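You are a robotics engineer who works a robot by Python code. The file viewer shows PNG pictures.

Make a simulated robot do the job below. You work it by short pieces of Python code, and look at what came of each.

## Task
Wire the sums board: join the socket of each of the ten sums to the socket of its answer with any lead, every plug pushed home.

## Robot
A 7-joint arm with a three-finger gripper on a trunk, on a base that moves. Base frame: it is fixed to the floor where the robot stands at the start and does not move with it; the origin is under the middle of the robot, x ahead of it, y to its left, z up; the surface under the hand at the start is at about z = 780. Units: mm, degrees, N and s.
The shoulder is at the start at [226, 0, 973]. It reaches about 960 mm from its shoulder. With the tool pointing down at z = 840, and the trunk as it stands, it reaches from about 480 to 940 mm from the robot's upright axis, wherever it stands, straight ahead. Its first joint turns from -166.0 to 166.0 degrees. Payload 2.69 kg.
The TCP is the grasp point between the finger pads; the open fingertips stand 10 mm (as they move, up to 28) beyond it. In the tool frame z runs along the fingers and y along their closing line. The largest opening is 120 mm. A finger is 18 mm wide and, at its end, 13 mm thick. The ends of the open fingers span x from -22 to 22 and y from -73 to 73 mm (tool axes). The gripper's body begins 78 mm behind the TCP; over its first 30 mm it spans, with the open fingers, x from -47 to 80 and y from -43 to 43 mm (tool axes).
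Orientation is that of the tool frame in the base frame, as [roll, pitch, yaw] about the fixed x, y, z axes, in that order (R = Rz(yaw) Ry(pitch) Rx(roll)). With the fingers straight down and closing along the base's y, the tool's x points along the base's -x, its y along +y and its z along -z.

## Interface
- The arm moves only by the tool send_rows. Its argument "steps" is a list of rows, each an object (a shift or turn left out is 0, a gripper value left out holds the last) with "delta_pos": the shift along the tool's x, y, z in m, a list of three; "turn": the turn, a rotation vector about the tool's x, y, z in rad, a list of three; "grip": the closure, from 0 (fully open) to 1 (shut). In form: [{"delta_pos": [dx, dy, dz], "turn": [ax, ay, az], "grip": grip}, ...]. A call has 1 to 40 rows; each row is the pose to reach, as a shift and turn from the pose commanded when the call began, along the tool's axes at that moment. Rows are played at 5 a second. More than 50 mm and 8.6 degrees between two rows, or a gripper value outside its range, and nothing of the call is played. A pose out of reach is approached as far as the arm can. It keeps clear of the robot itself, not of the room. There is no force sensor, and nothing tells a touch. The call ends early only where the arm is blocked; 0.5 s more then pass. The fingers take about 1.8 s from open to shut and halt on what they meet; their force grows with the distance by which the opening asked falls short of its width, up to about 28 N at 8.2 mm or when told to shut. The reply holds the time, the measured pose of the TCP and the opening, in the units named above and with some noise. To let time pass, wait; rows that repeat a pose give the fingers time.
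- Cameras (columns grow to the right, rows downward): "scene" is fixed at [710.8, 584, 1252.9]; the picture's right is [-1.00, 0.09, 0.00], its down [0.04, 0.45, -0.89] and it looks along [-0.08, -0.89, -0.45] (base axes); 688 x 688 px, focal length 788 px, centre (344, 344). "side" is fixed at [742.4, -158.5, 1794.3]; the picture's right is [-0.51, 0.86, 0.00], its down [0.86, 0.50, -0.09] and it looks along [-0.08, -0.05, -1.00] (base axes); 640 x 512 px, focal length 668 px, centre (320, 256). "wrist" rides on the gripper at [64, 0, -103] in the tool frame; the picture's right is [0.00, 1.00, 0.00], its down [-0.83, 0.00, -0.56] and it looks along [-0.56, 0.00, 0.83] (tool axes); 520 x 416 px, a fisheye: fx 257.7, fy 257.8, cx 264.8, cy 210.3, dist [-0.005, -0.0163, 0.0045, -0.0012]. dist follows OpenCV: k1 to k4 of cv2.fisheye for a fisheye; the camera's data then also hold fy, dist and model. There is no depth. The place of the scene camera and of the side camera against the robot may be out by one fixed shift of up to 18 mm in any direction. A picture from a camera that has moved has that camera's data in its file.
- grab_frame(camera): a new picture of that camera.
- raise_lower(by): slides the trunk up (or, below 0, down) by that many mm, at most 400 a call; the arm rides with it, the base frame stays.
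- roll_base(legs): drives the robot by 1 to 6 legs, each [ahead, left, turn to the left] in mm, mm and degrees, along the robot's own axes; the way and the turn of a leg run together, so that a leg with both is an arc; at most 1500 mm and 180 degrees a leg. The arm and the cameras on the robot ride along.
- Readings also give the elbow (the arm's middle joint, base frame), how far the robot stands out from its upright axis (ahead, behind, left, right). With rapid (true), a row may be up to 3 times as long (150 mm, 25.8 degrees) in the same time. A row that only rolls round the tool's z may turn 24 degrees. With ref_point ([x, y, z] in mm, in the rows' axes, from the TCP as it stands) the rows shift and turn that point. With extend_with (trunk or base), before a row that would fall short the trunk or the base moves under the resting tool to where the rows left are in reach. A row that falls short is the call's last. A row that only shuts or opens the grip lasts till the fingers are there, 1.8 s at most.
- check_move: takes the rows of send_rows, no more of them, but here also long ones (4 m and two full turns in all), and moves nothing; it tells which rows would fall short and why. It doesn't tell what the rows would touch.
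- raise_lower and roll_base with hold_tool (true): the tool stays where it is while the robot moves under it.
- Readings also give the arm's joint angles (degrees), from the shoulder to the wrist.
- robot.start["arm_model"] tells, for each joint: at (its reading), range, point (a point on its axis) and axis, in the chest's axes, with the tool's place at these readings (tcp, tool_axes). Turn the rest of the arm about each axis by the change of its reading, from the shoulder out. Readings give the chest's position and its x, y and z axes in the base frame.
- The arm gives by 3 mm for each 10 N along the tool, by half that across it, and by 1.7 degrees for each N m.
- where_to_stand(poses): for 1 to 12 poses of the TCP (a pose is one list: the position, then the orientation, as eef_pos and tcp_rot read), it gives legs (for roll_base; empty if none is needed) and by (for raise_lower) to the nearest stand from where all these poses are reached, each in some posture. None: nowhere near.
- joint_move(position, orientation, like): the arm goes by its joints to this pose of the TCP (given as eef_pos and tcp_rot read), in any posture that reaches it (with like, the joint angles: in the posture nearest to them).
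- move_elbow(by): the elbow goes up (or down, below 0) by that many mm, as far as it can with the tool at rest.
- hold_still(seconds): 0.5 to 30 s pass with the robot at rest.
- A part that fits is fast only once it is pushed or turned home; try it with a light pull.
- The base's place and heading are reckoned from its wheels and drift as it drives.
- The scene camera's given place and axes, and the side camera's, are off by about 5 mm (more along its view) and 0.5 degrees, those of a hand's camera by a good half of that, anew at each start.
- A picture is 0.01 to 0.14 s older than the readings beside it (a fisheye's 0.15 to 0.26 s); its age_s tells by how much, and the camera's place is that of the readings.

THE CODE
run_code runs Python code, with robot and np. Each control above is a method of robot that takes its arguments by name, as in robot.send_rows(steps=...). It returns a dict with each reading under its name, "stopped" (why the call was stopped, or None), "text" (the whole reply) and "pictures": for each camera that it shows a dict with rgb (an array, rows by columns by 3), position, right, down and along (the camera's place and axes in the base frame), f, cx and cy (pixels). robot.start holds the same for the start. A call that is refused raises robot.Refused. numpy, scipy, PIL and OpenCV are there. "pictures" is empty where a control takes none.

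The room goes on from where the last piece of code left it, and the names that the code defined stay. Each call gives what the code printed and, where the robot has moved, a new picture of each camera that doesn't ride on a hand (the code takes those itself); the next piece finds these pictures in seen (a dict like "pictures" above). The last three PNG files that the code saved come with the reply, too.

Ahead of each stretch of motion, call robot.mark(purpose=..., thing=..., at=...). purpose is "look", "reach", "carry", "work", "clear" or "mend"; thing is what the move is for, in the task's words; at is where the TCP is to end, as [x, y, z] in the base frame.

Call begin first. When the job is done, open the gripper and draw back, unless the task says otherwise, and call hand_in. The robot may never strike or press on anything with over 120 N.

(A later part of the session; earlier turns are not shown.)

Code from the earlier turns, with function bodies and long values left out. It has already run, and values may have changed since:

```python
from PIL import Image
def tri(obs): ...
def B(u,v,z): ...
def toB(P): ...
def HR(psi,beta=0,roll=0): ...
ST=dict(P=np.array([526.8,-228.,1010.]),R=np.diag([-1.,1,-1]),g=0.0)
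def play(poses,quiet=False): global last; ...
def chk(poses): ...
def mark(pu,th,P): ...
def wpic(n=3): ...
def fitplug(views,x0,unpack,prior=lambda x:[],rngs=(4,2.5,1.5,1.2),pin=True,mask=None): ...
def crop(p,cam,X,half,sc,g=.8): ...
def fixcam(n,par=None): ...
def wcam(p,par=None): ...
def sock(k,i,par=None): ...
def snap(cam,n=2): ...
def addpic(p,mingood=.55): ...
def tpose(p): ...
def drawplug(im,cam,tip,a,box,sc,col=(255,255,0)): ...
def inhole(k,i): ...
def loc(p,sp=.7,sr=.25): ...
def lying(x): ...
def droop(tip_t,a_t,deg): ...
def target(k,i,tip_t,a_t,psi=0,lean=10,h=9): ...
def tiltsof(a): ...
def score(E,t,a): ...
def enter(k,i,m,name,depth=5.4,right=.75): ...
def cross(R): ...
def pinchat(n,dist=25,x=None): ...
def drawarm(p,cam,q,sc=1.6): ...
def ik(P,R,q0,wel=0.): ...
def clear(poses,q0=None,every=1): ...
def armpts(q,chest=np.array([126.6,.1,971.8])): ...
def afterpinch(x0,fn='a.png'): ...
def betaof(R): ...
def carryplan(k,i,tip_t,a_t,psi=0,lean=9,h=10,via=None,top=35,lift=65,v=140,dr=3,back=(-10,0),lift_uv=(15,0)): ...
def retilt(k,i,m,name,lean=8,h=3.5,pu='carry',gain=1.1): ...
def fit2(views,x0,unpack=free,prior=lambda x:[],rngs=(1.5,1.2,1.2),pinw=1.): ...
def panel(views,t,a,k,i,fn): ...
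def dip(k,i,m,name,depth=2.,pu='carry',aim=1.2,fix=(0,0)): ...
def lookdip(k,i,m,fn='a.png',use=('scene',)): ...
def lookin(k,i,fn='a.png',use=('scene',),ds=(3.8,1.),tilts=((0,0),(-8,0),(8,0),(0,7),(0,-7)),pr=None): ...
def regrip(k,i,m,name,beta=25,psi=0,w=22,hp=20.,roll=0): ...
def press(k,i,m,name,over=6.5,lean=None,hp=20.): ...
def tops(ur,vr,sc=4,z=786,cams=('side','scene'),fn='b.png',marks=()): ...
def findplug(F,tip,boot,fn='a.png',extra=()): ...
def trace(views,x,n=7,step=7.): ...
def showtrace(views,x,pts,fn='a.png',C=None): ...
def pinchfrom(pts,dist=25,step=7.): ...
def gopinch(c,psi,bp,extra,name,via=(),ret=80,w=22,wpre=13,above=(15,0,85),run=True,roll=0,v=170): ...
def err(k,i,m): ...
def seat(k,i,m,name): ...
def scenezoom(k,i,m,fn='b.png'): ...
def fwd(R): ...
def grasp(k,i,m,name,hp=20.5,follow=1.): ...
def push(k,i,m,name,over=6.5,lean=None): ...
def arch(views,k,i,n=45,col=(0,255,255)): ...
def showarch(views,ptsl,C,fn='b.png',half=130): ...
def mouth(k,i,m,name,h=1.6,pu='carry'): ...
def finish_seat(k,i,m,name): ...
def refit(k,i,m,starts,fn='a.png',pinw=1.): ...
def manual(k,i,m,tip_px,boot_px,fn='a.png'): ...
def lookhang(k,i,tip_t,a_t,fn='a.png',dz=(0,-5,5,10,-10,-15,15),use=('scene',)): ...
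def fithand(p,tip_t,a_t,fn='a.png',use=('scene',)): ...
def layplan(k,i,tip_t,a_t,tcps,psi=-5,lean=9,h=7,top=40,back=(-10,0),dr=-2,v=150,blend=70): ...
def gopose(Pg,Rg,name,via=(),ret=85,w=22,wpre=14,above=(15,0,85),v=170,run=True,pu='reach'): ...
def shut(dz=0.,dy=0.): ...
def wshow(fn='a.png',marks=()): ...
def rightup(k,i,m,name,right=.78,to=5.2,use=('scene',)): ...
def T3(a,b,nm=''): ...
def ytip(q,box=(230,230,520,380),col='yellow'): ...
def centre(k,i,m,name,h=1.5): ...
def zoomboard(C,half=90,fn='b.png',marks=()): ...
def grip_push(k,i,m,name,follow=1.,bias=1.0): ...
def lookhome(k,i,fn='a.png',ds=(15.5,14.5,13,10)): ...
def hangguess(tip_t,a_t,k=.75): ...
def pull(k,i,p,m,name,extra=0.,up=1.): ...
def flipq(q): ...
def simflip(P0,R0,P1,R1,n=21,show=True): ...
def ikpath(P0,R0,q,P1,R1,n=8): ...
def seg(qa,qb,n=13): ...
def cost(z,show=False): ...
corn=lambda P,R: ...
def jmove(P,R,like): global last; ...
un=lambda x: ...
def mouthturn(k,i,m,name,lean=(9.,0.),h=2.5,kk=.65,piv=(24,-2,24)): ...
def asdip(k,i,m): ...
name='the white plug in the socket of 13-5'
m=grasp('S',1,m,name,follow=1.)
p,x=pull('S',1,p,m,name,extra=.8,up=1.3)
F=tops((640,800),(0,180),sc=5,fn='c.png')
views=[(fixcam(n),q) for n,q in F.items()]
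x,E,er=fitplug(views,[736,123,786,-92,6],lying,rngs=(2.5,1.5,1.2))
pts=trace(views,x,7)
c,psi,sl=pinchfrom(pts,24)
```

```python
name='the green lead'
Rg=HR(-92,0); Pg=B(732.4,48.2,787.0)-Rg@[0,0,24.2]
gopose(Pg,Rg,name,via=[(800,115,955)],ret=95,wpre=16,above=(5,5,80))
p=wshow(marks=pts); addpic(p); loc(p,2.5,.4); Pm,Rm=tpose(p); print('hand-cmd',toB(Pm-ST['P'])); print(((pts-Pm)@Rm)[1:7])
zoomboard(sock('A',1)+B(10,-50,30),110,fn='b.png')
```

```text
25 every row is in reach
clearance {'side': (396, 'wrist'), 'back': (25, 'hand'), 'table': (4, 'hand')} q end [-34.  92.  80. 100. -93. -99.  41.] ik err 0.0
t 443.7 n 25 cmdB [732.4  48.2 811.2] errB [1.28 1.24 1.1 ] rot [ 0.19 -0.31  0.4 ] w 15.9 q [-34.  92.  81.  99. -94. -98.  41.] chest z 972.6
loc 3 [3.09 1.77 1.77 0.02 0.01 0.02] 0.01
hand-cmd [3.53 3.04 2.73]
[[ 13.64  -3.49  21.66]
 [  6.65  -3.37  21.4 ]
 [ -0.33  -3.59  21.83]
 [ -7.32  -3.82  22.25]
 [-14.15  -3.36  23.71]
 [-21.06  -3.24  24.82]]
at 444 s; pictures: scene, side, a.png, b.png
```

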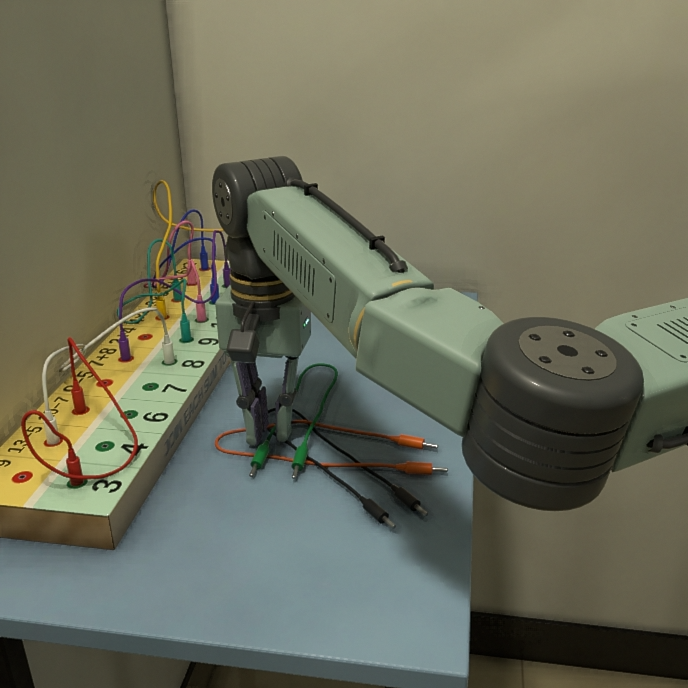

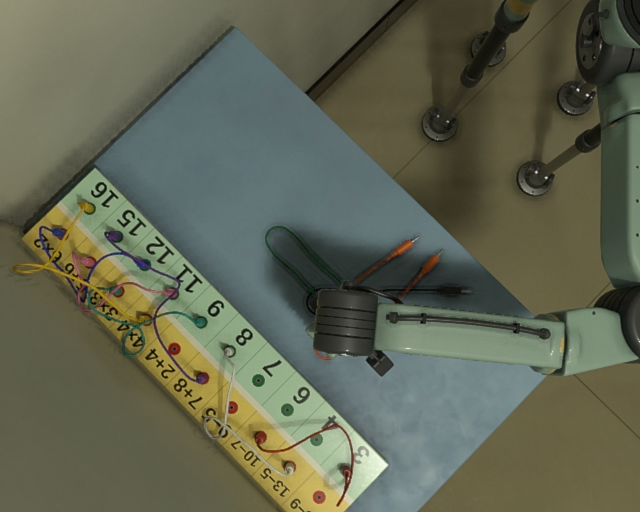

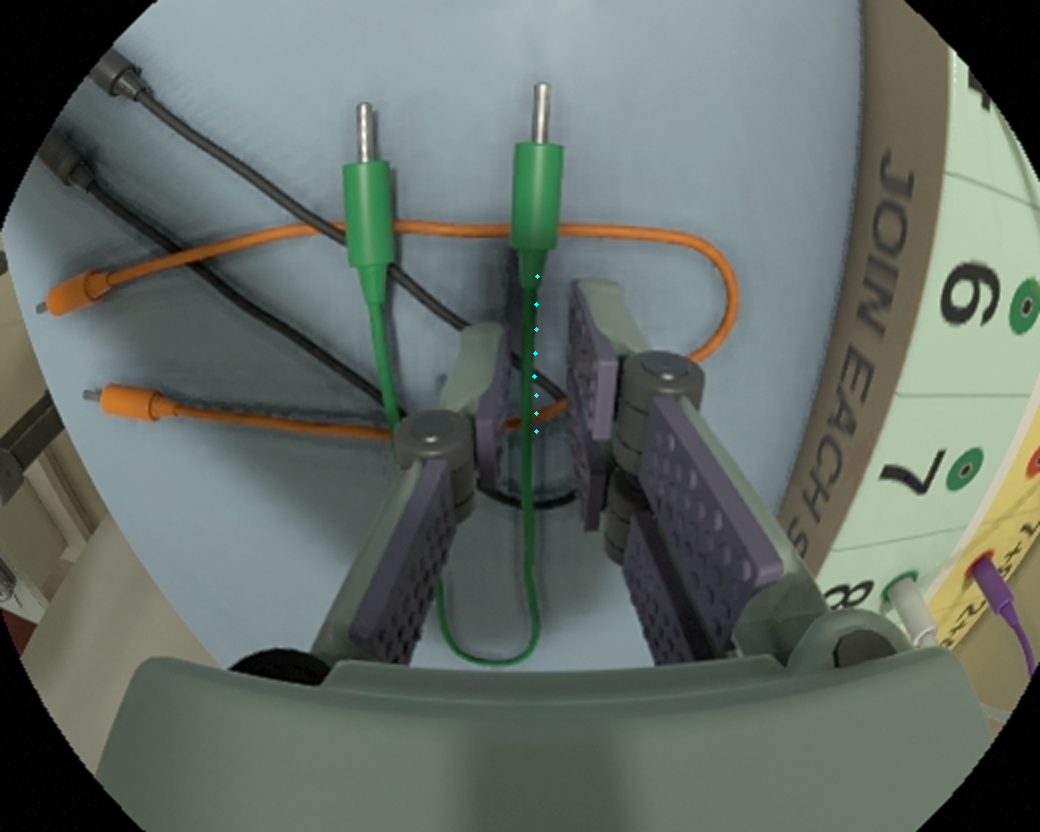

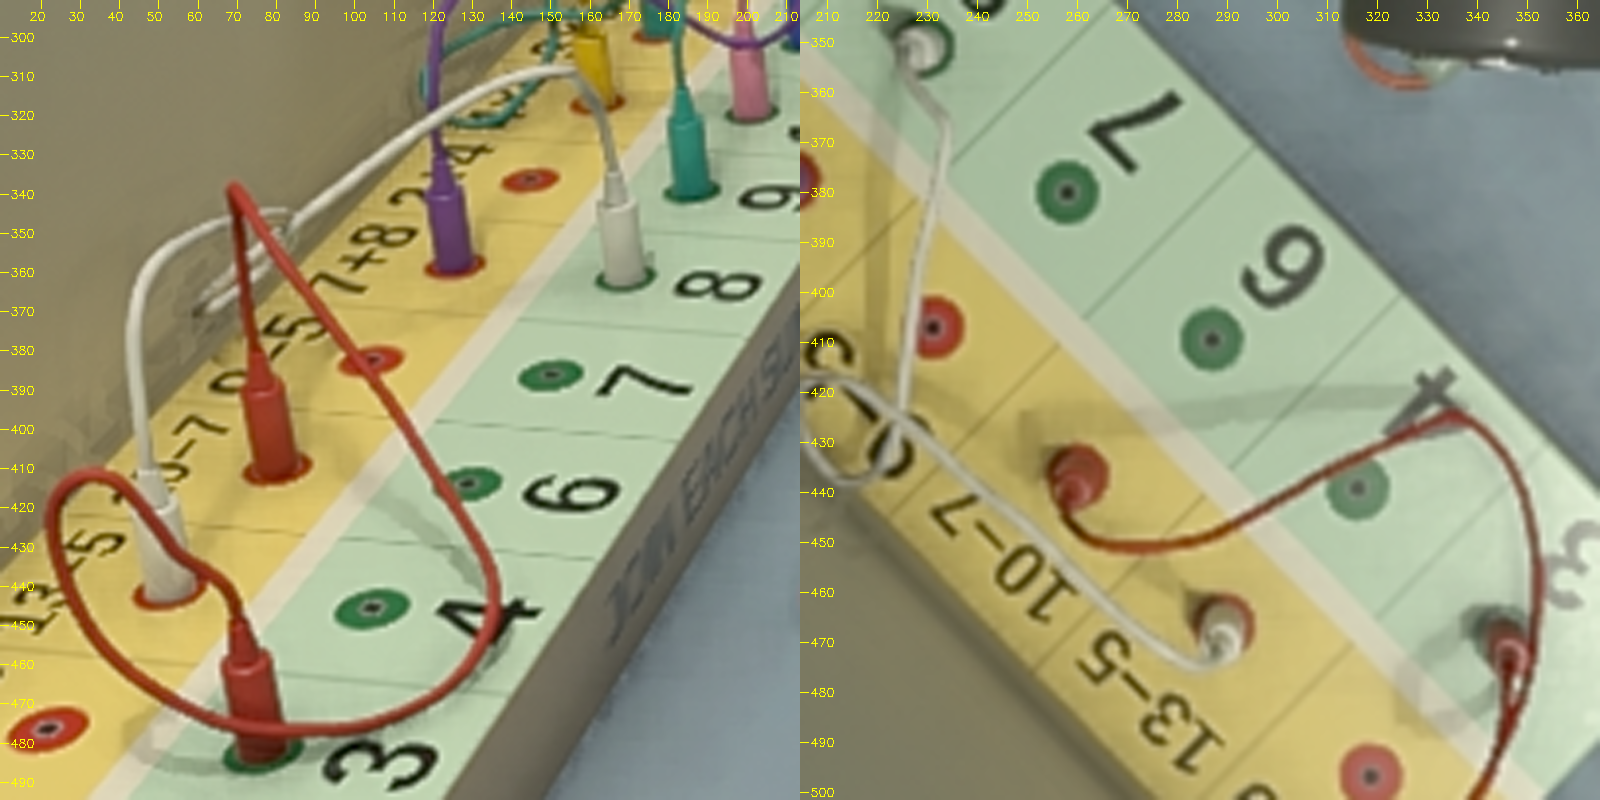

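```python
shut(-1.2,-2.8)
p=wpic(2); addpic(p); loc(p,2.5,.4); cw=wcam(p); Pm,Rm=tpose(p); t0,a0=lying(x); tip_t,a_t=fithand(p,(t0-Pm)@Rm,a0@Rm); tg,ag=hangguess(tip_t,a_t,.8); print(tg,ag)
cs=fixcam('scene'); cd=fixcam('side')
def curve3(side_px,scene_px):
    "for each side-camera point, the point of the scene polyline on its epipolar line"
    sp=np.array(scene_px,float); dense=np.vstack([np.linspace(sp[j],sp[j+1],25) for j in range(len(sp)-1)]); out=[]
    for q in side_px:
        r=[tri([(cs,d_),(cd,np.array(q,float))]) for d_ in dense[::2]]; j=int(np.argmin([np.abs(e).max() for X,e in r])); X,e=r[j]
        out.append(X); print(q,(toB(X)-[0,0,820.6]).round(0),round(float(np.abs(e).max()),1))
    return np.array(out)
print('red'); red=curve3([(272,451),(286,448),(298,441),(310,434),(322,428),(333,424.5),(343,429),(350,443)],[(69,338),(80,352),(93,369),(105,385),(116,402),(126,418),(133,431),(135,445),(132,459),(122,470),(105,476),(80,477)])
print('white'); wh=curve3([(233,366),(232,378),(229.5,392),(227,406),(225,420),(223,431)],[(155,308),(145,308.5),(133,313),(120,321),(105,332),(88,345),(75,357),(61,370)])
```

```text
t 445.5 n 4 cmdB [729.6  48.3 810. ] errB [2.93 0.02 0.3 ] rot [-0.3  -0.09 -0.  ] w 2.0 q [-34.  92.  81. 100. -94. -98.  41.] chest z 972.6
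loc 3 [ 2.4   1.21  2.14 -0.08  0.03  0.01] 0.02
wrist [72.52 -2.28 25.29  0.02 -0.11] 39.6
stereo [72.82 -2.29 24.87  0.02 -0.07] [41.7, 39.6]
[72.82 -7.85 24.87] [-0.99  0.12 -0.07]
red
(272, 451) [915. 103.  90.] 0.2
(286, 448) [901. 114.  85.] 0.3
(298, 441) [886. 121.  69.] 0.1
(310, 434) [871. 127.  50.] 0.1
(322, 428) [856. 135.  33.] 0.1
(333, 424.5) [844. 146.  12.] 0.0
(343, 429) [837. 158.  23.] 0.0
(350, 443) [840. 172.  64.] 0.0
white
(233, 366) [877. -10.  78.] 0.0
(232, 378) [888.   0.  79.] 0.1
(229.5, 392) [905.  11.  73.] 0.1
(227, 406) [922.  21.  61.] 0.1
(225, 420) [939.  33.  49.] 0.0
(223, 431) [954.  42.  36.] 0.0
at 446 s; pictures: scene, side, a.png
```

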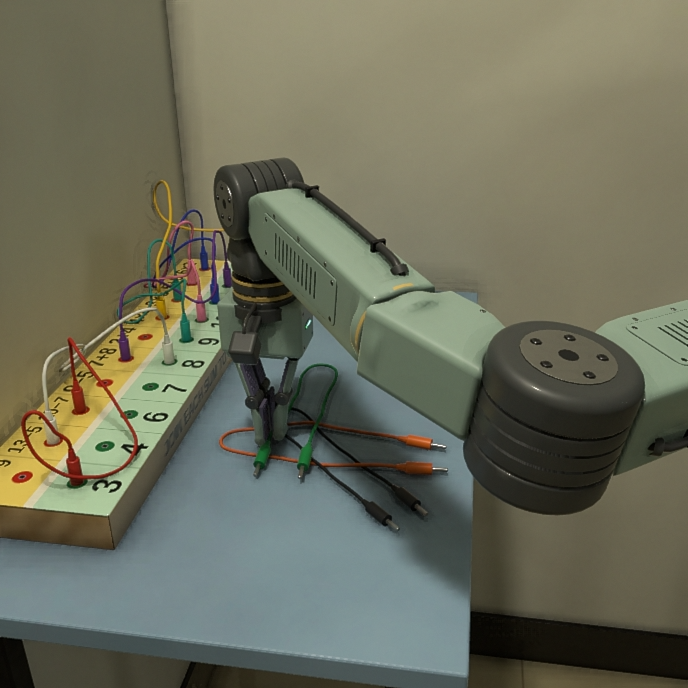

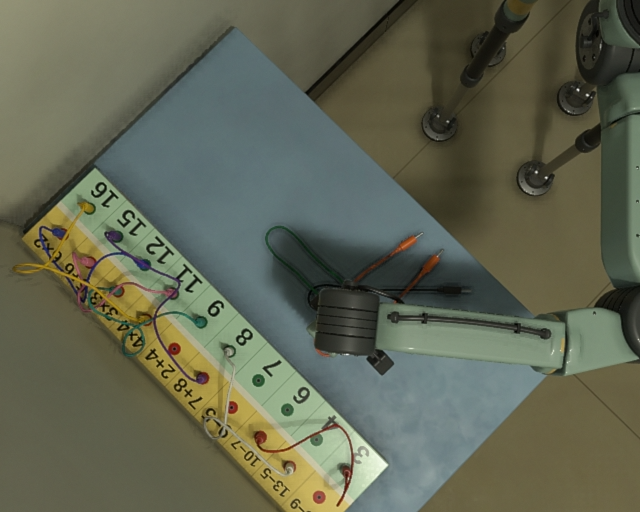

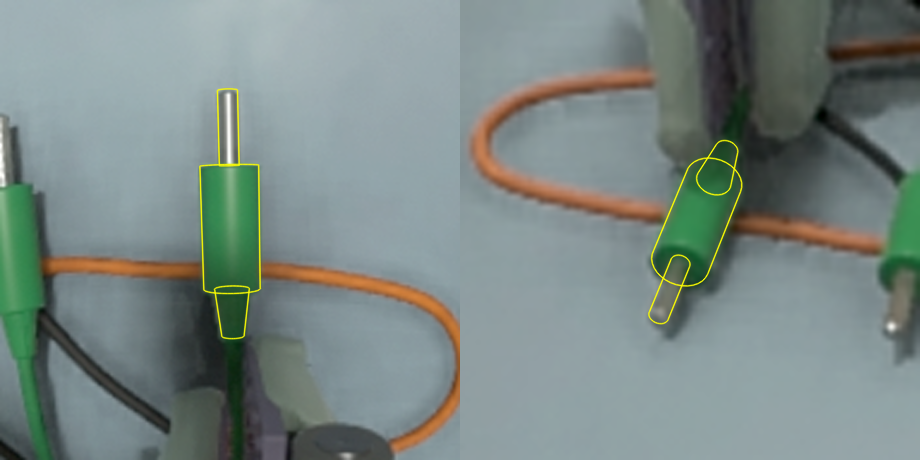

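```python
name='the green plug to the socket of 4'
ps,tip2,a2=carryplan('A',1,tg,ag,psi=24,top=62,lean=9,h=9,dr=7,via=[(805,130,905)],lift=85,lift_uv=(10,0),back=(-2,4),v=150)
t_=chk(ps)
if t_.startswith('every'):
    mark('carry',name,ps[-1][0]); play(ps); m=lookhang('A',1,tip2,a2)
```

```text
beta 70 rows 27 every row is in reach
clearance {'side': (397, 'wrist'), 'back': (69, 'hand'), 'table': (5, 'hand')} q end [-40.  79.  80. 114. -15. -88. -68.] ik err 0.0
t 451.3 n 27 cmdB [872.01 141.12 908.61] errB [-1.07  1.45  0.09] rot [0.25 0.05 0.03] w 2.0 q [-41.  83.  83. 114. -17. -87. -71.] chest z 969.8
loc 5 [-0.07  0.79 -1.07  0.09 -0.08 -0.05] 0.12
wrist only [-9.75 -2.4  11.07] [18.15  8.5 ] 33.5
stereo     [-7.85 -1.63 10.44] [15.2   7.23] [36.2, 39.2] [ 0.06  0.08 -0.09 -0.11 -0.08  0.22]
rigid      [-0.62  2.02  7.96] [8.21 3.51]
in tool [72.44 -8.11 23.56] [-0.99  0.12 -0.06] hand-cmd [-0.66  1.8  -1.05]
at 452 s; pictures: scene, side, a.png
```

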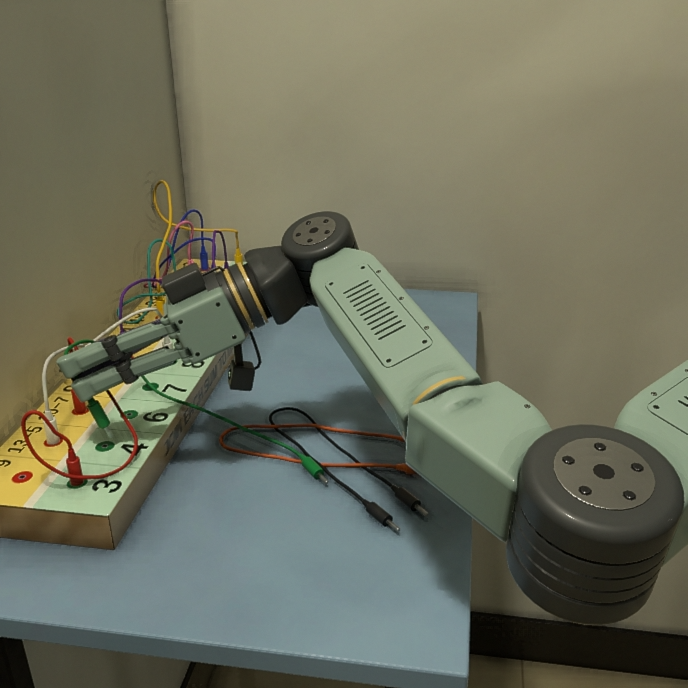

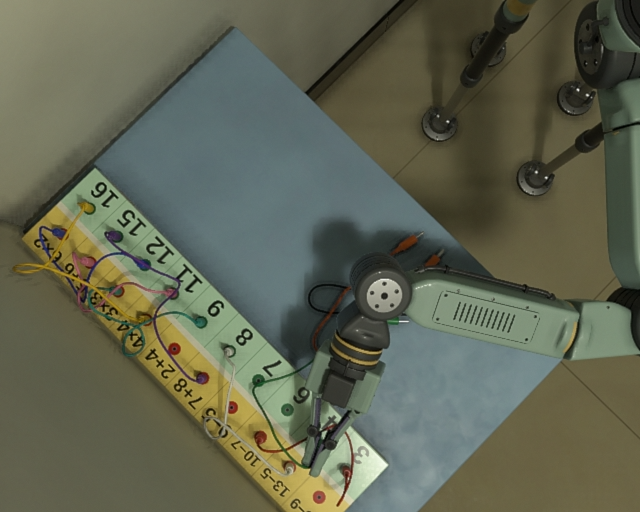

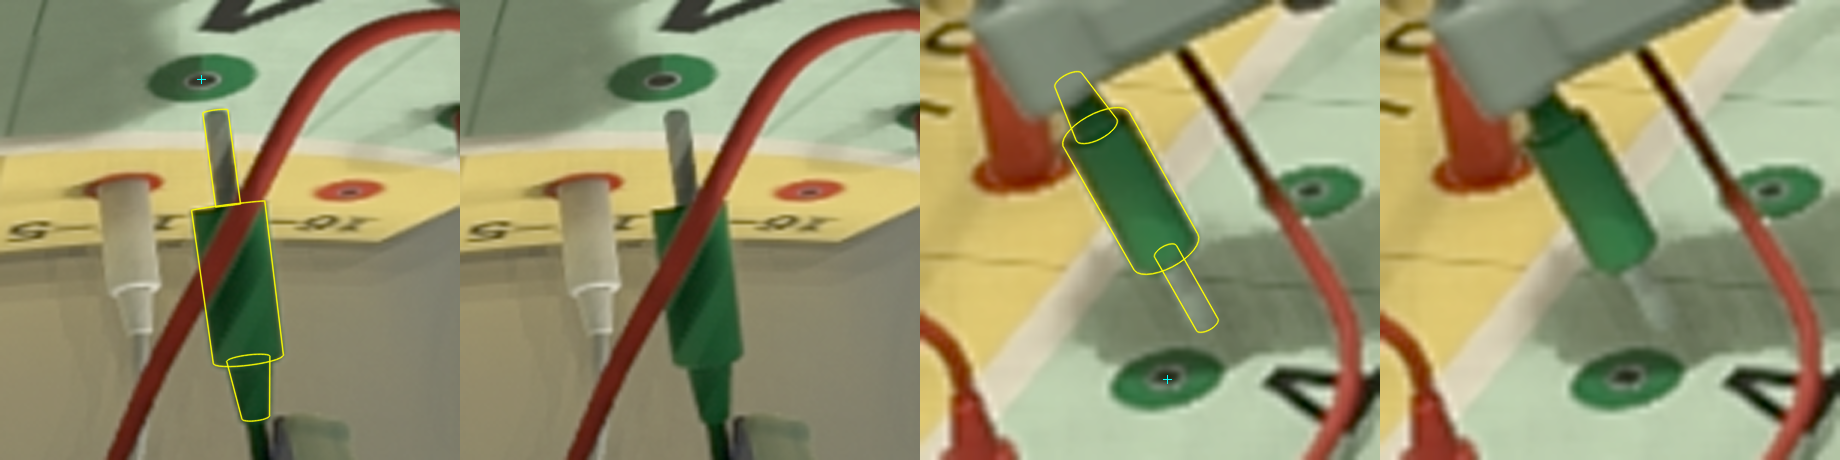

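```python
m=mouthturn('A',1,m,name,lean=(9.8,4.5),h=2.8,kk=.87,piv=(14,0,22)); print(err('A',1,m))
```

```text
beta 76.80518576933348 every row is in reach
clearance {'side': (396, 'wrist'), 'back': (69, 'hand'), 'table': (60, 'hand')} q end [-41.  81.  87. 115.  -7. -86. -76.] ik err 0.0
t 453.4 n 5 cmdB [872.06 139.4  900.35] errB [0.35 1.49 0.55] rot [-0.23  0.27 -0.1 ] w 2.0 q [-41.  82.  87. 115.  -8. -86. -76.] chest z 969.7
loc 5 [ 0.06 -0.17 -0.8  -0.03  0.   -0.15] 0.09
wrist only [ 1.42 -1.76  3.23] [8.94 4.78] 33.8
stereo     [ 0.56 -2.11  3.26] [10.19  5.36] [37.0, 34.7] [ 0.03  0.04 -0.05 -0.07 -0.64  0.19]
rigid      [ 0.7  -1.53  3.18] [9.97 4.91]
in tool [72.4  -8.59 22.27] [-0.99  0.13 -0.03] hand-cmd [ 0.61  0.6  -0.43]
[ 0.77 -2.    3.26]
at 453 s; pictures: scene, side, a.png
```

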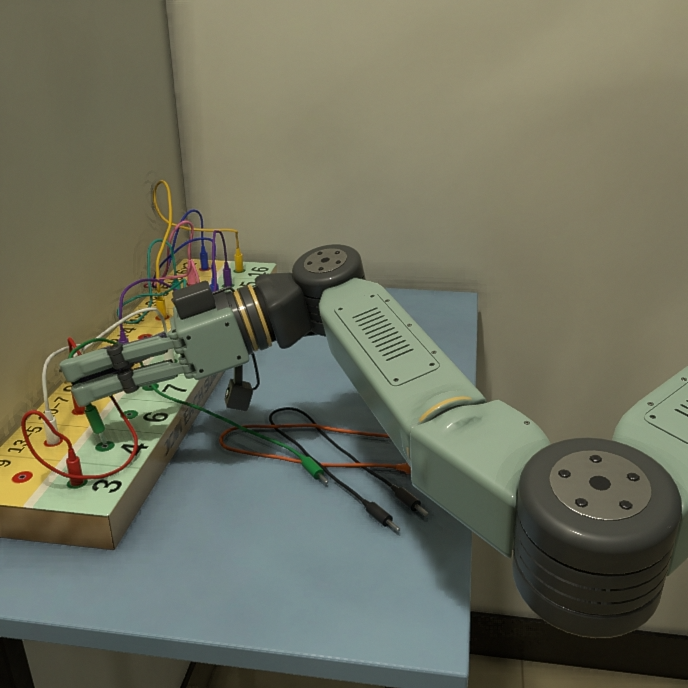

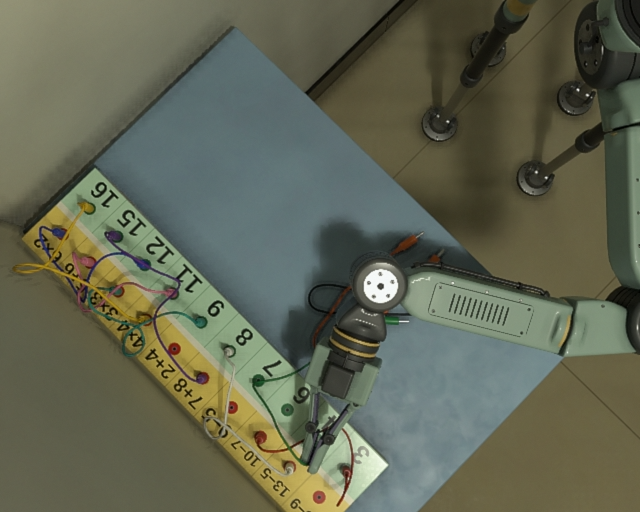

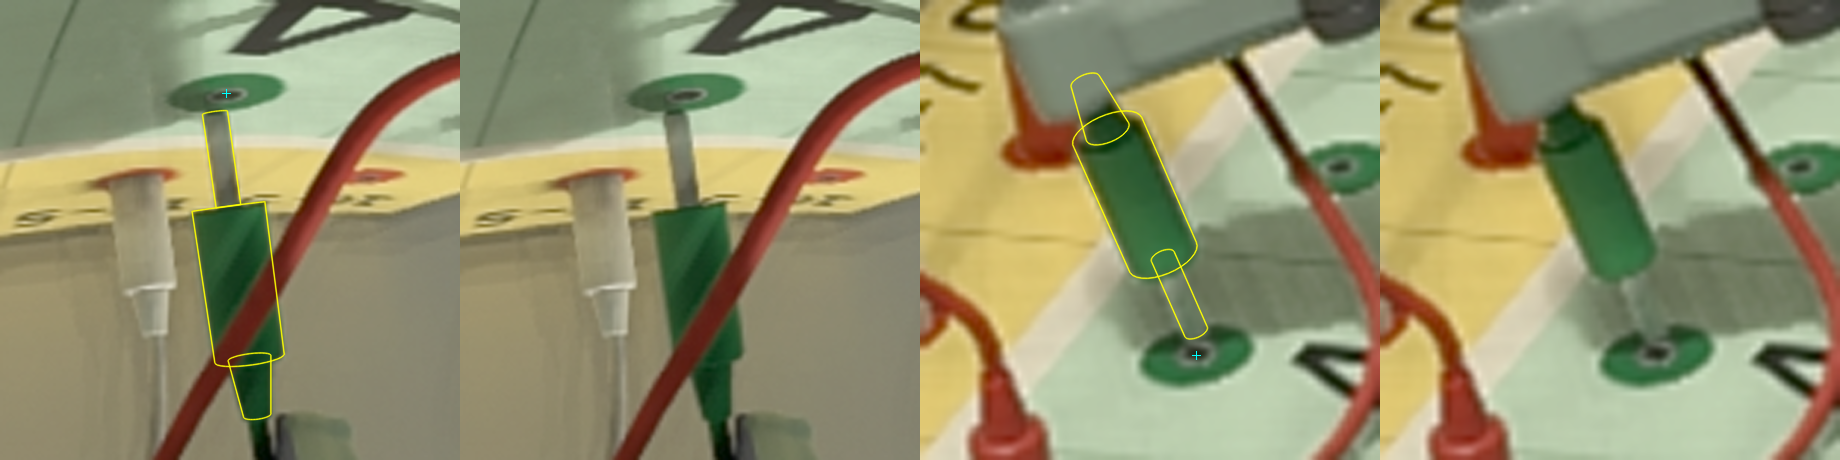

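```python
d=B(-.8,2.5,-1.7); Pt=ST['P']+d; mark('carry',name,Pt)
play([(ST['P']+d*.6,ST['R'],1.),(Pt,ST['R'],1.)]); m=lookhang('A',1,m['tip_t'],m['a_t']); e=err('A',1,m); print(e)
if np.hypot(*e[:2])<1.3:
    m=dip('A',1,m,name,depth=2.3)
```

```text
t 454.1 n 2 cmdB [871.26 141.9  898.65] errB [ 0.   -0.59  0.95] rot [-0.23  0.27 -0.1 ] w 2.0 q [-42.  82.  87. 115.  -8. -85. -76.] chest z 969.7
loc 4 [-0.14  0.29 -1.09 -0.05  0.02 -0.19] 0.18
wrist only [-0.39  0.19  0.98] [8.87 4.72] 35.5
stereo     [-1.21 -0.15  1.17] [9.97 5.2 ] [39.3, 40.7] [ 0.02 -0.07 -0.08 -0.04 -0.29  0.23]
rigid      [-1.27 -0.1   0.98] [10.25  5.36]
in tool [72.2  -8.64 22.26] [-0.99  0.13 -0.04] hand-cmd [-0.35  0.14 -1.  ]
[-1.   -0.05  1.17]
t 456.1 n 4 cmdB [871.8  141.7  895.18] errB [0.18 1.24 0.62] rot [-0.2   0.27 -0.1 ] w 2.0 q [-42.  82.  88. 115.  -7. -85. -76.] chest z 969.7
loc 4 [-0.71  0.3  -0.69 -0.04  0.05 -0.2 ] 0.2
tip [-0.03  0.04 -2.08] lean [9.21 5.39] at the surface [0.3  0.24] [22.6, 33.9]
at 456 s; pictures: scene, side, a.png
```

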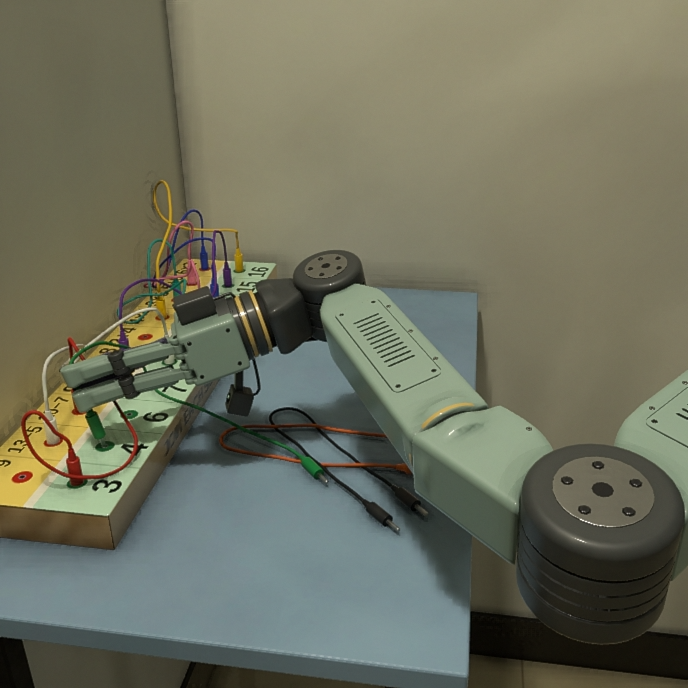

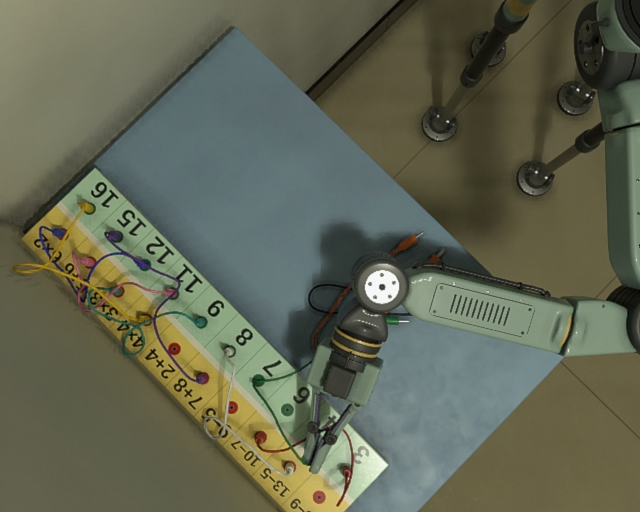

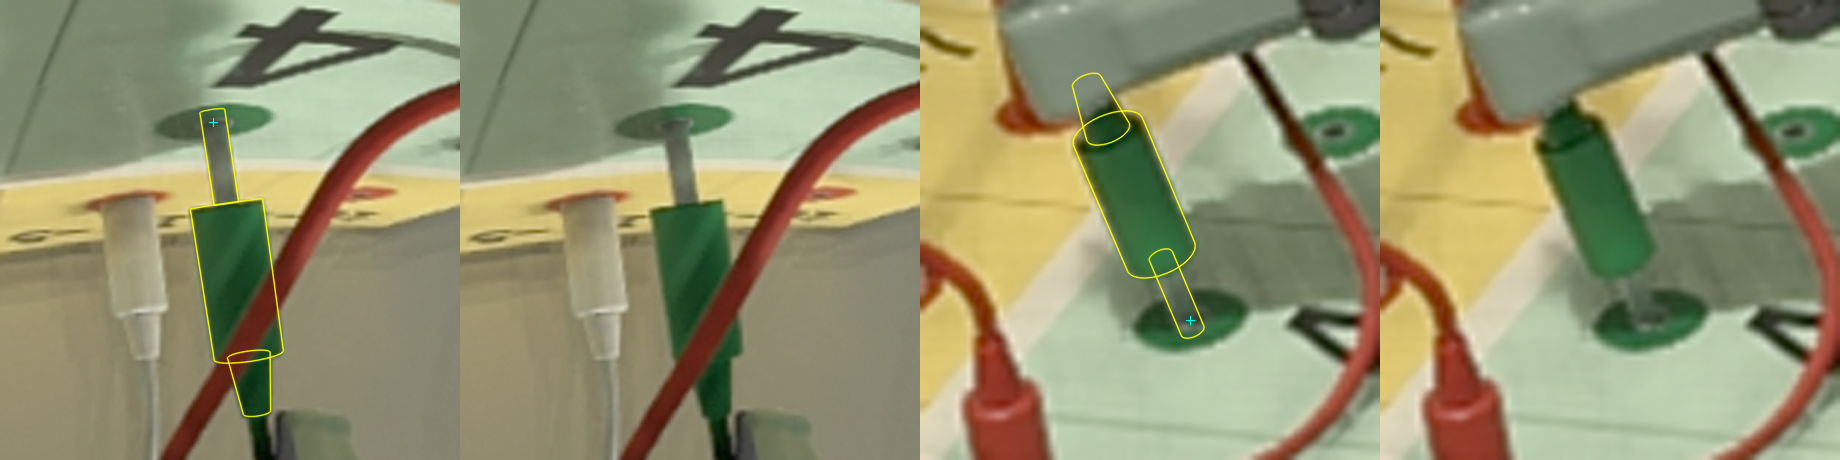

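```python
m=rightup('A',1,m,name)
name='the green plug in the socket of 4'
if m['x'][0]>2.7 and np.hypot(*m['x'][1:3])<8:
    m=regrip('A',1,m,name,beta=34,psi=24,w=21); scenezoom('A',1,m)
```

```text
t 457.5 n 4 cmdB [865.96 138.3  892.66] errB [1.5  0.16 0.84] rot [-0.16  0.16 -0.01] w 2.0 q [-42.  81.  88. 116.  -7. -86. -76.] chest z 969.7
loc 2 [-0.92  0.43 -0.54 -0.01  0.01 -0.15] 0.01
in hole: depth,tilts,offset [3.96 2.65 0.24 0.14 0.05] [26.8, 33.6]
hole in tool [66.8  -7.37 28.3 ] hand-cmd [-0.19  0.2  -0.16]
every row is in reach
t 460.9 n 13 cmdB [871.67 142.02 871.62] errB [-0.15  0.7   0.08] rot [ 0.01 -0.22 -0.06] w 16.5 q [-33.  82.  69.  95. -52. -96. -61.] chest z 975.5
loc 4 [-1.36 -0.47  0.5   0.11 -0.03  0.01] 0.03
in hole: depth,tilts,offset [ 3.8  -0.85  4.65 -0.11  0.54] [26.2]
hole in tool [23.44  0.13 45.98] hand-cmd [-1.19 -0.53  0.16]
at 461 s; pictures: scene, side, a.png, b.png
```

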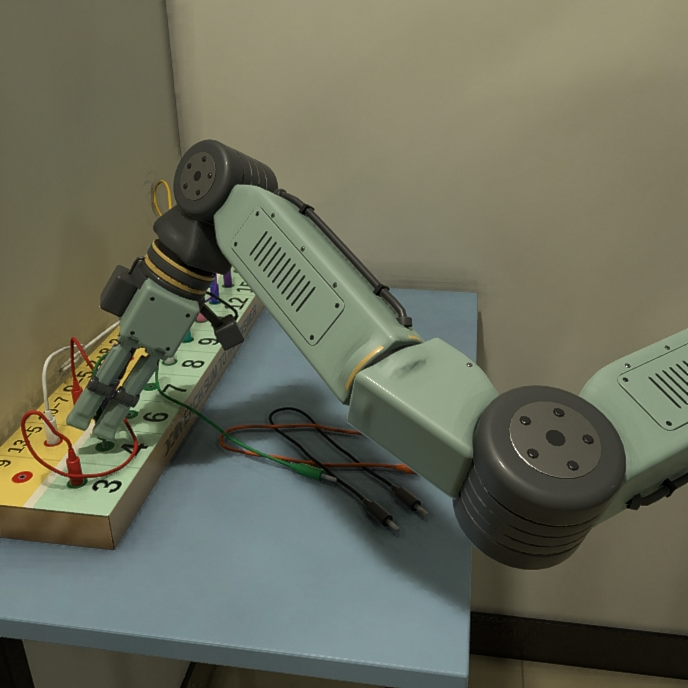

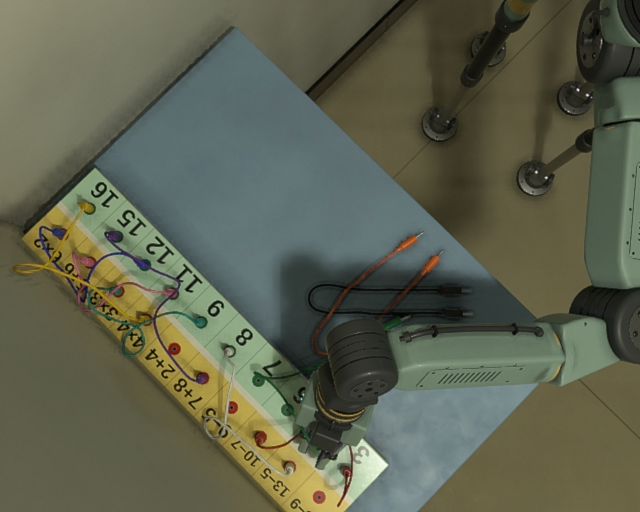

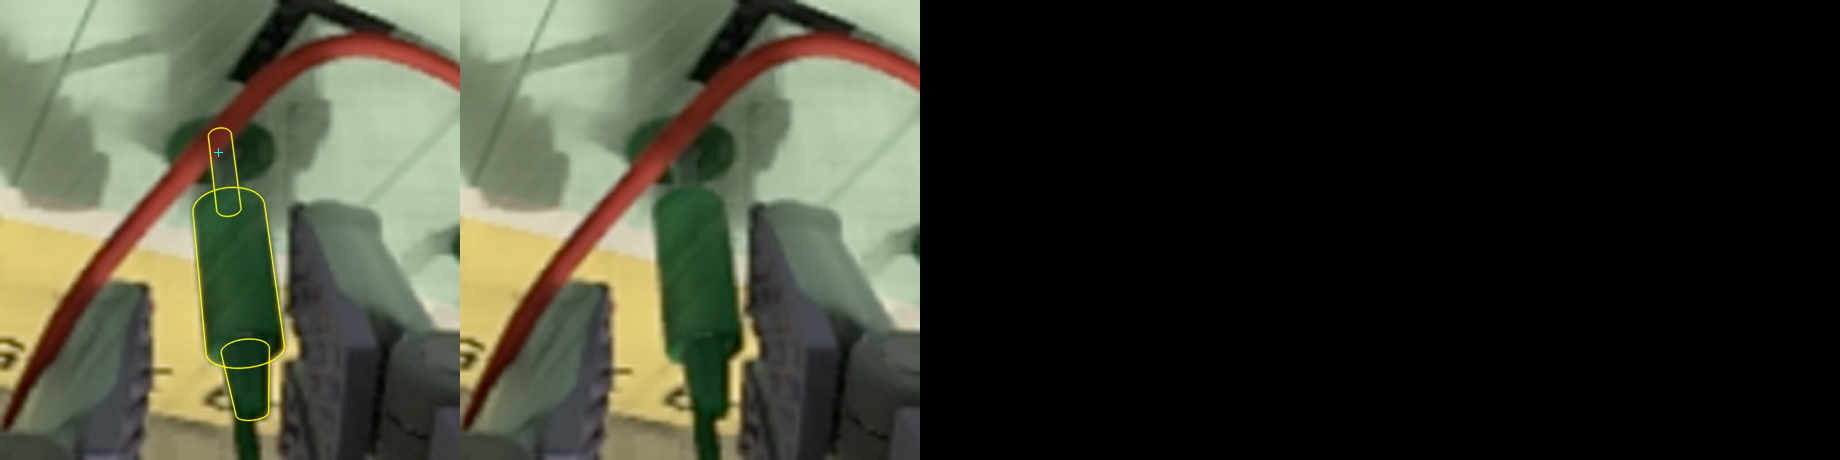

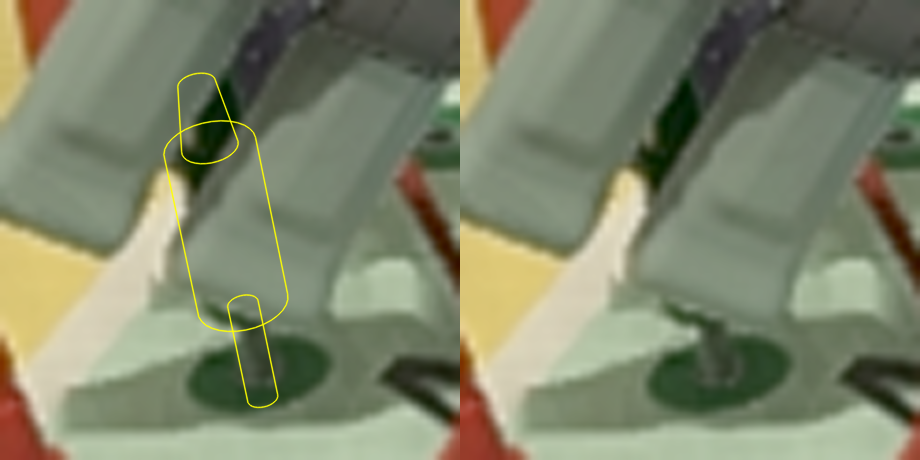

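```python
m,p,x=grip_push('A',1,m,name,bias=.5)
```

```text
shift [1.58 0.86 0.47]
t 462.2 n 4 cmdB [873.25 142.89 872.09] errB [-0.26  0.94  0.01] rot [ 0.08 -0.18 -0.  ] w 11.9 q [-33.  82.  69.  94. -52. -96. -60.] chest z 975.5
loc 4 [-1.58  0.29 -0.07  0.08  0.    0.03] 0.03
in hole: depth,tilts,offset [ 3.77  0.32  0.76 -0.08  0.35] [19.3]
hole in tool [24.36 -0.82 45.25] hand-cmd [-2.01 -0.01 -0.39]
axis x at z=26,19 and body top 10.9 6.1 [ 3.1 -0.1 14.7]
lean 0.5971954746942175 side 0.565402774607634
lean 1.1 gap 11.4
t 463.7 n 7 cmdB [874.15 142.89 854.04] errB [-1.5   1.46  5.86] rot [0.22 0.31 0.03] w 11.8 q [-33.  81.  70.  95. -50. -95. -61.] chest z 975.1
loc 4 [-2.22 -0.37  2.85  0.16 -0.02  0.06] 0.03
hand vs cmd [-3.04 -0.53  6.49] hole in tool [18.37 -0.59 35.9 ]
GAP 1.09 [-1.73  0.92] 15.1
at 464 s; pictures: scene, side, a.png
```

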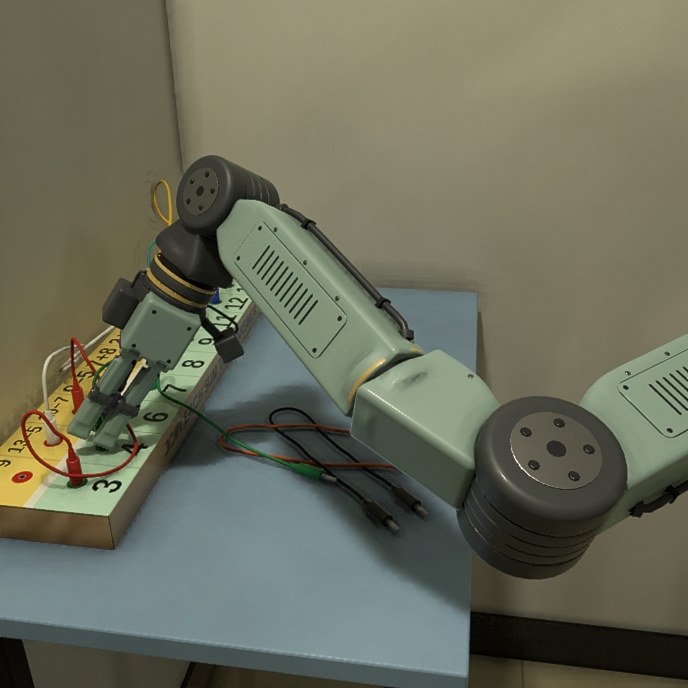

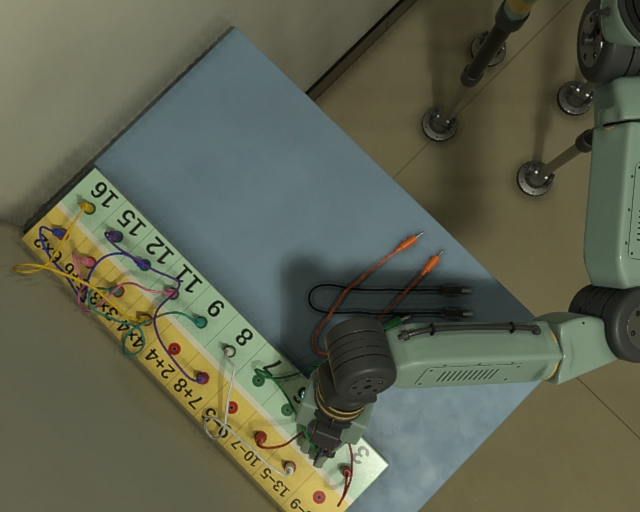

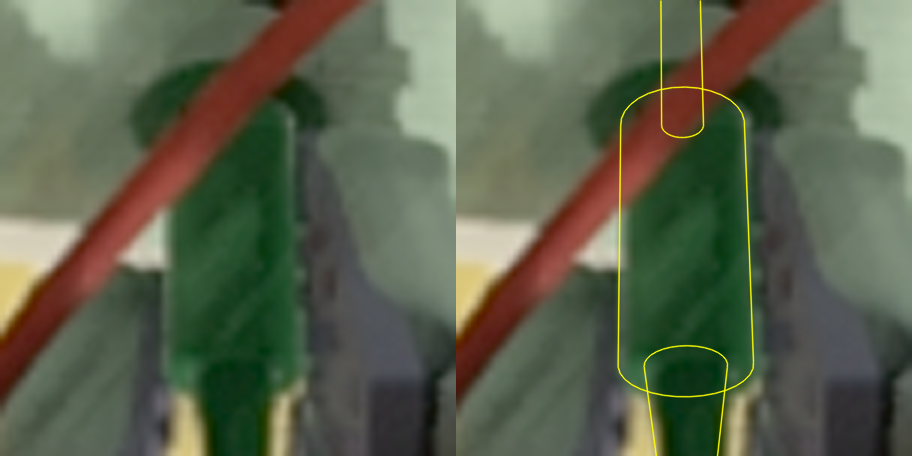

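```python
p,x=pull('A',1,p,m,name,extra=1.8,up=1.3)
sc=snap('scene',6); im,box=crop(sc,fixcam('scene'),sock('A',1)+[0,0,8],22,14,.6); im2=im.copy(); drawplug(im2,fixcam('scene'),*inhole('A',1)([15.3,0,0,0,0]),box,14); Image.fromarray(np.hstack([im,im2])).save('b.png')
F=tops((600,900),(0,200),sc=3,fn='c.png')
```

```text
t 464.8 n 5 cmdB [872.78 142.22 861.59] errB [ 0.18  2.11 -1.69] rot [0.21 0.53 0.08] w 11.8 q [-34.  82.  71.  95. -51. -95. -61.] chest z 972.9
loc 4 [-0.99  0.   -0.28  0.22  0.06  0.03] 0.04
hand vs cmd [-1.06  0.39 -1.86] hole in tool [18.34 -0.69 34.93]
GAP 0.69 [-2.08  1.06] 13.4
at 465 s; pictures: scene, side, a.png, b.png, c.png
```

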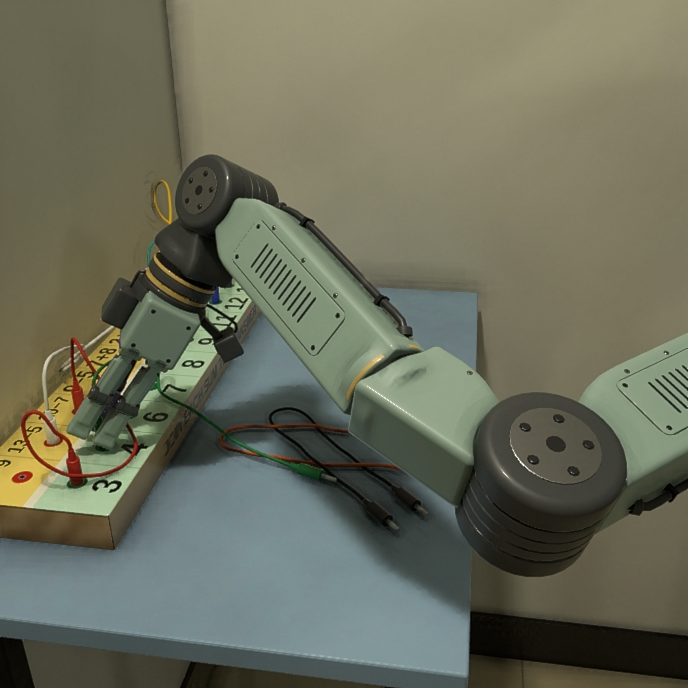

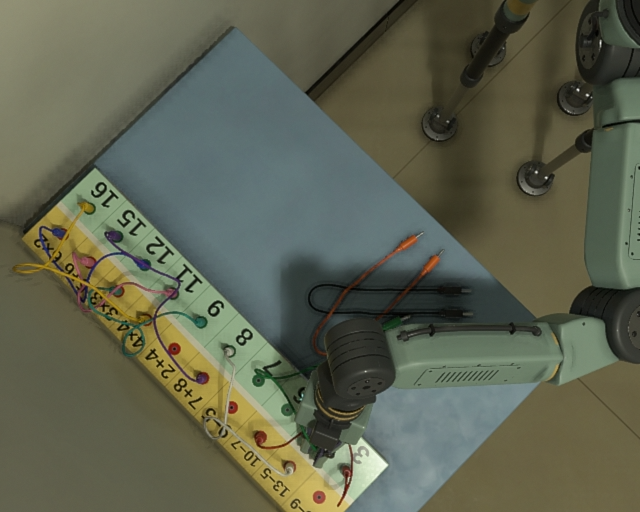

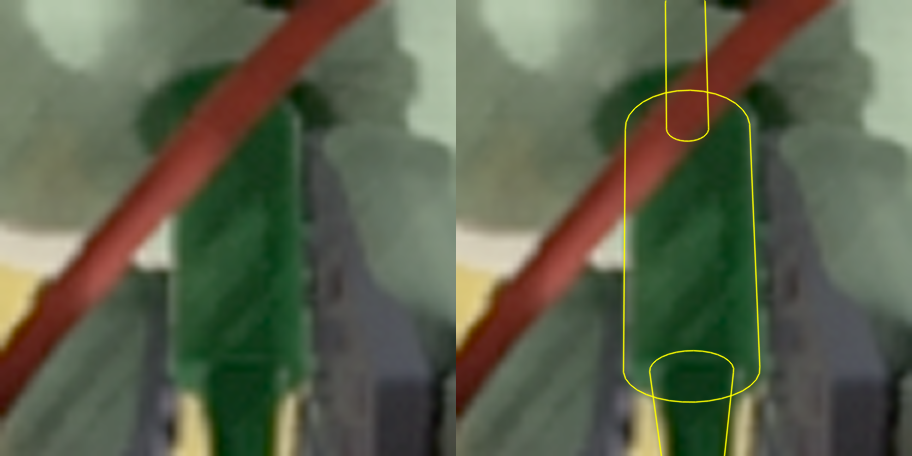

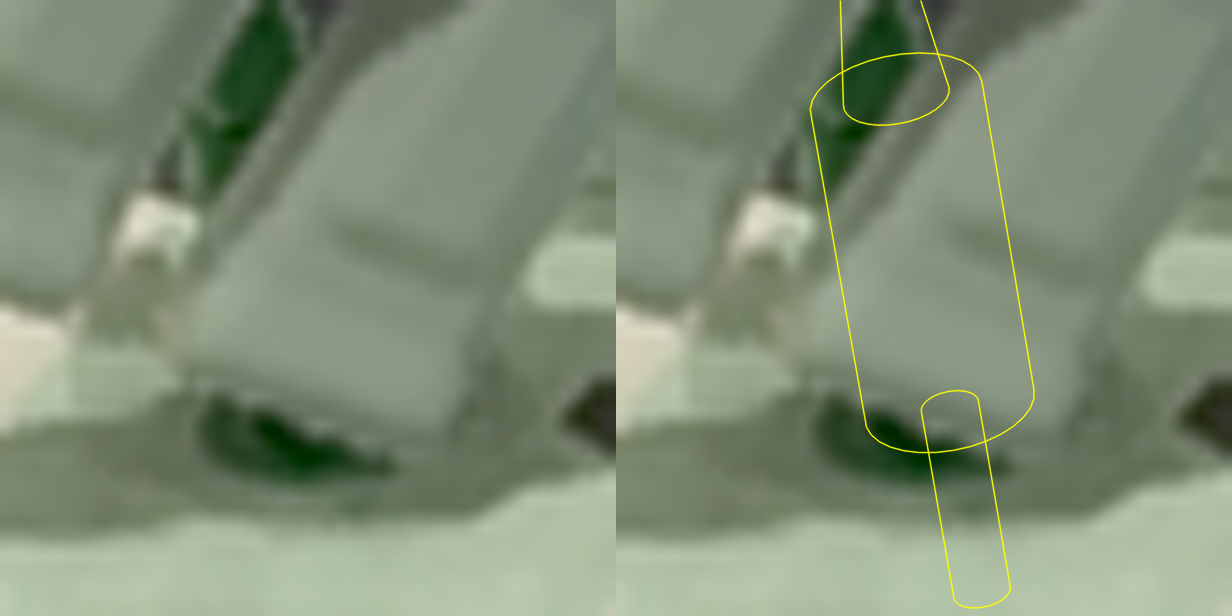

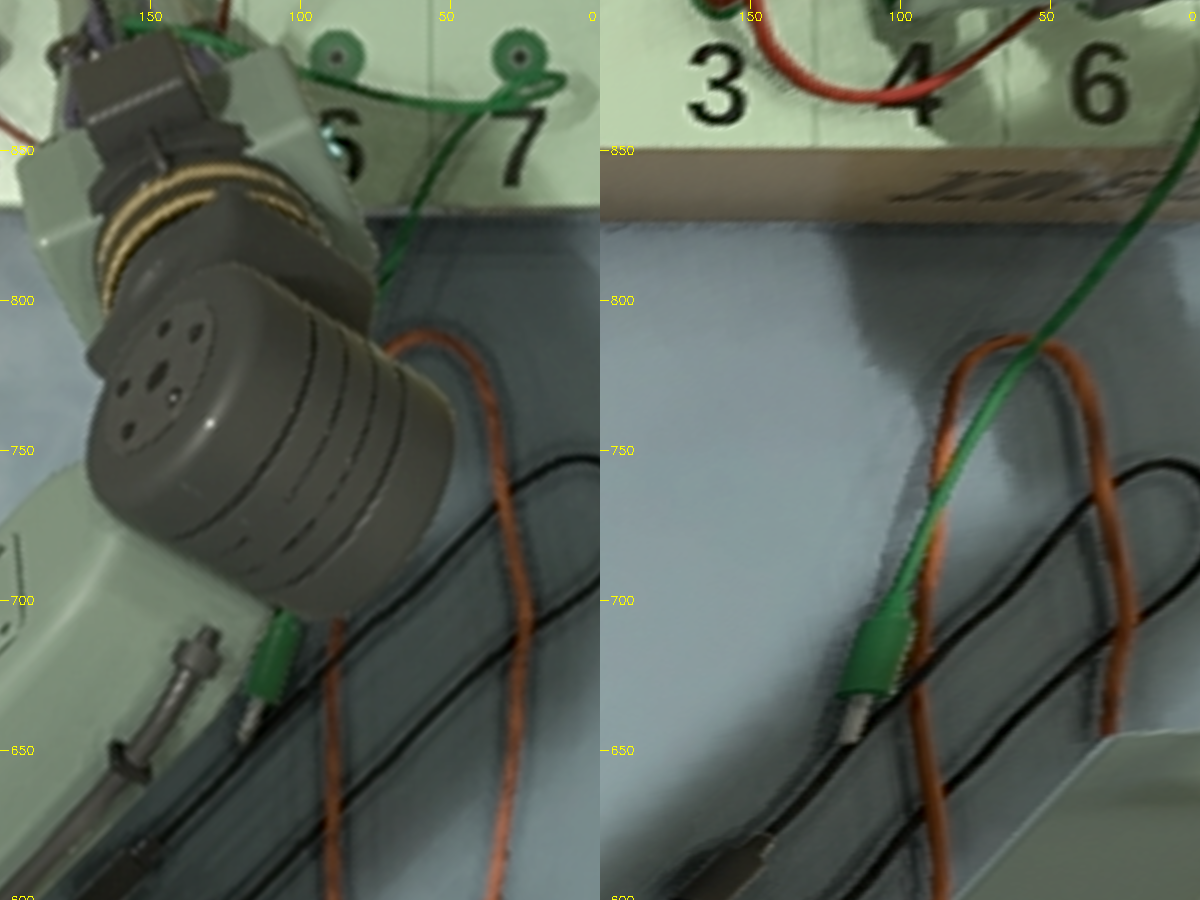

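```python
x,views=findplug(F,(652,119),(700,102)); pts=trace(views[1:]+views[:1],x,7); showtrace(views,x,pts); print(toB(pts)); c,psi,sl=pinchfrom(pts); print(c,psi,sl)
p=wshow('b.png',marks=pts)
```

```text
plug [652.78 117.78 786.47 -17.44   1.04] 0.08 [24.4, 24.1]
[[701.4, 102.5, 6.3], [708.1, 100.4, 7.1], [714.8, 99.0, 8.3], [721.3, 96.3, 8.1], [727.9, 94.3, 8.5], [734.6, 93.6, 10.7], [741.0, 93.7, 13.4], [747.6, 92.1, 15.2]]
[[701.43 102.5  787.4 ]
 [708.06 100.41 788.22]
 [714.82  99.02 789.39]
 [721.27  96.31 789.18]
 [727.95  94.27 789.66]
 [734.59  93.62 791.79]
 [741.02  93.7  794.56]
 [747.61  92.09 796.28]]
[725.09  95.14 789.46] -13.699513365534926 8.32891524649505
at 465 s; pictures: a.png, b.png
```

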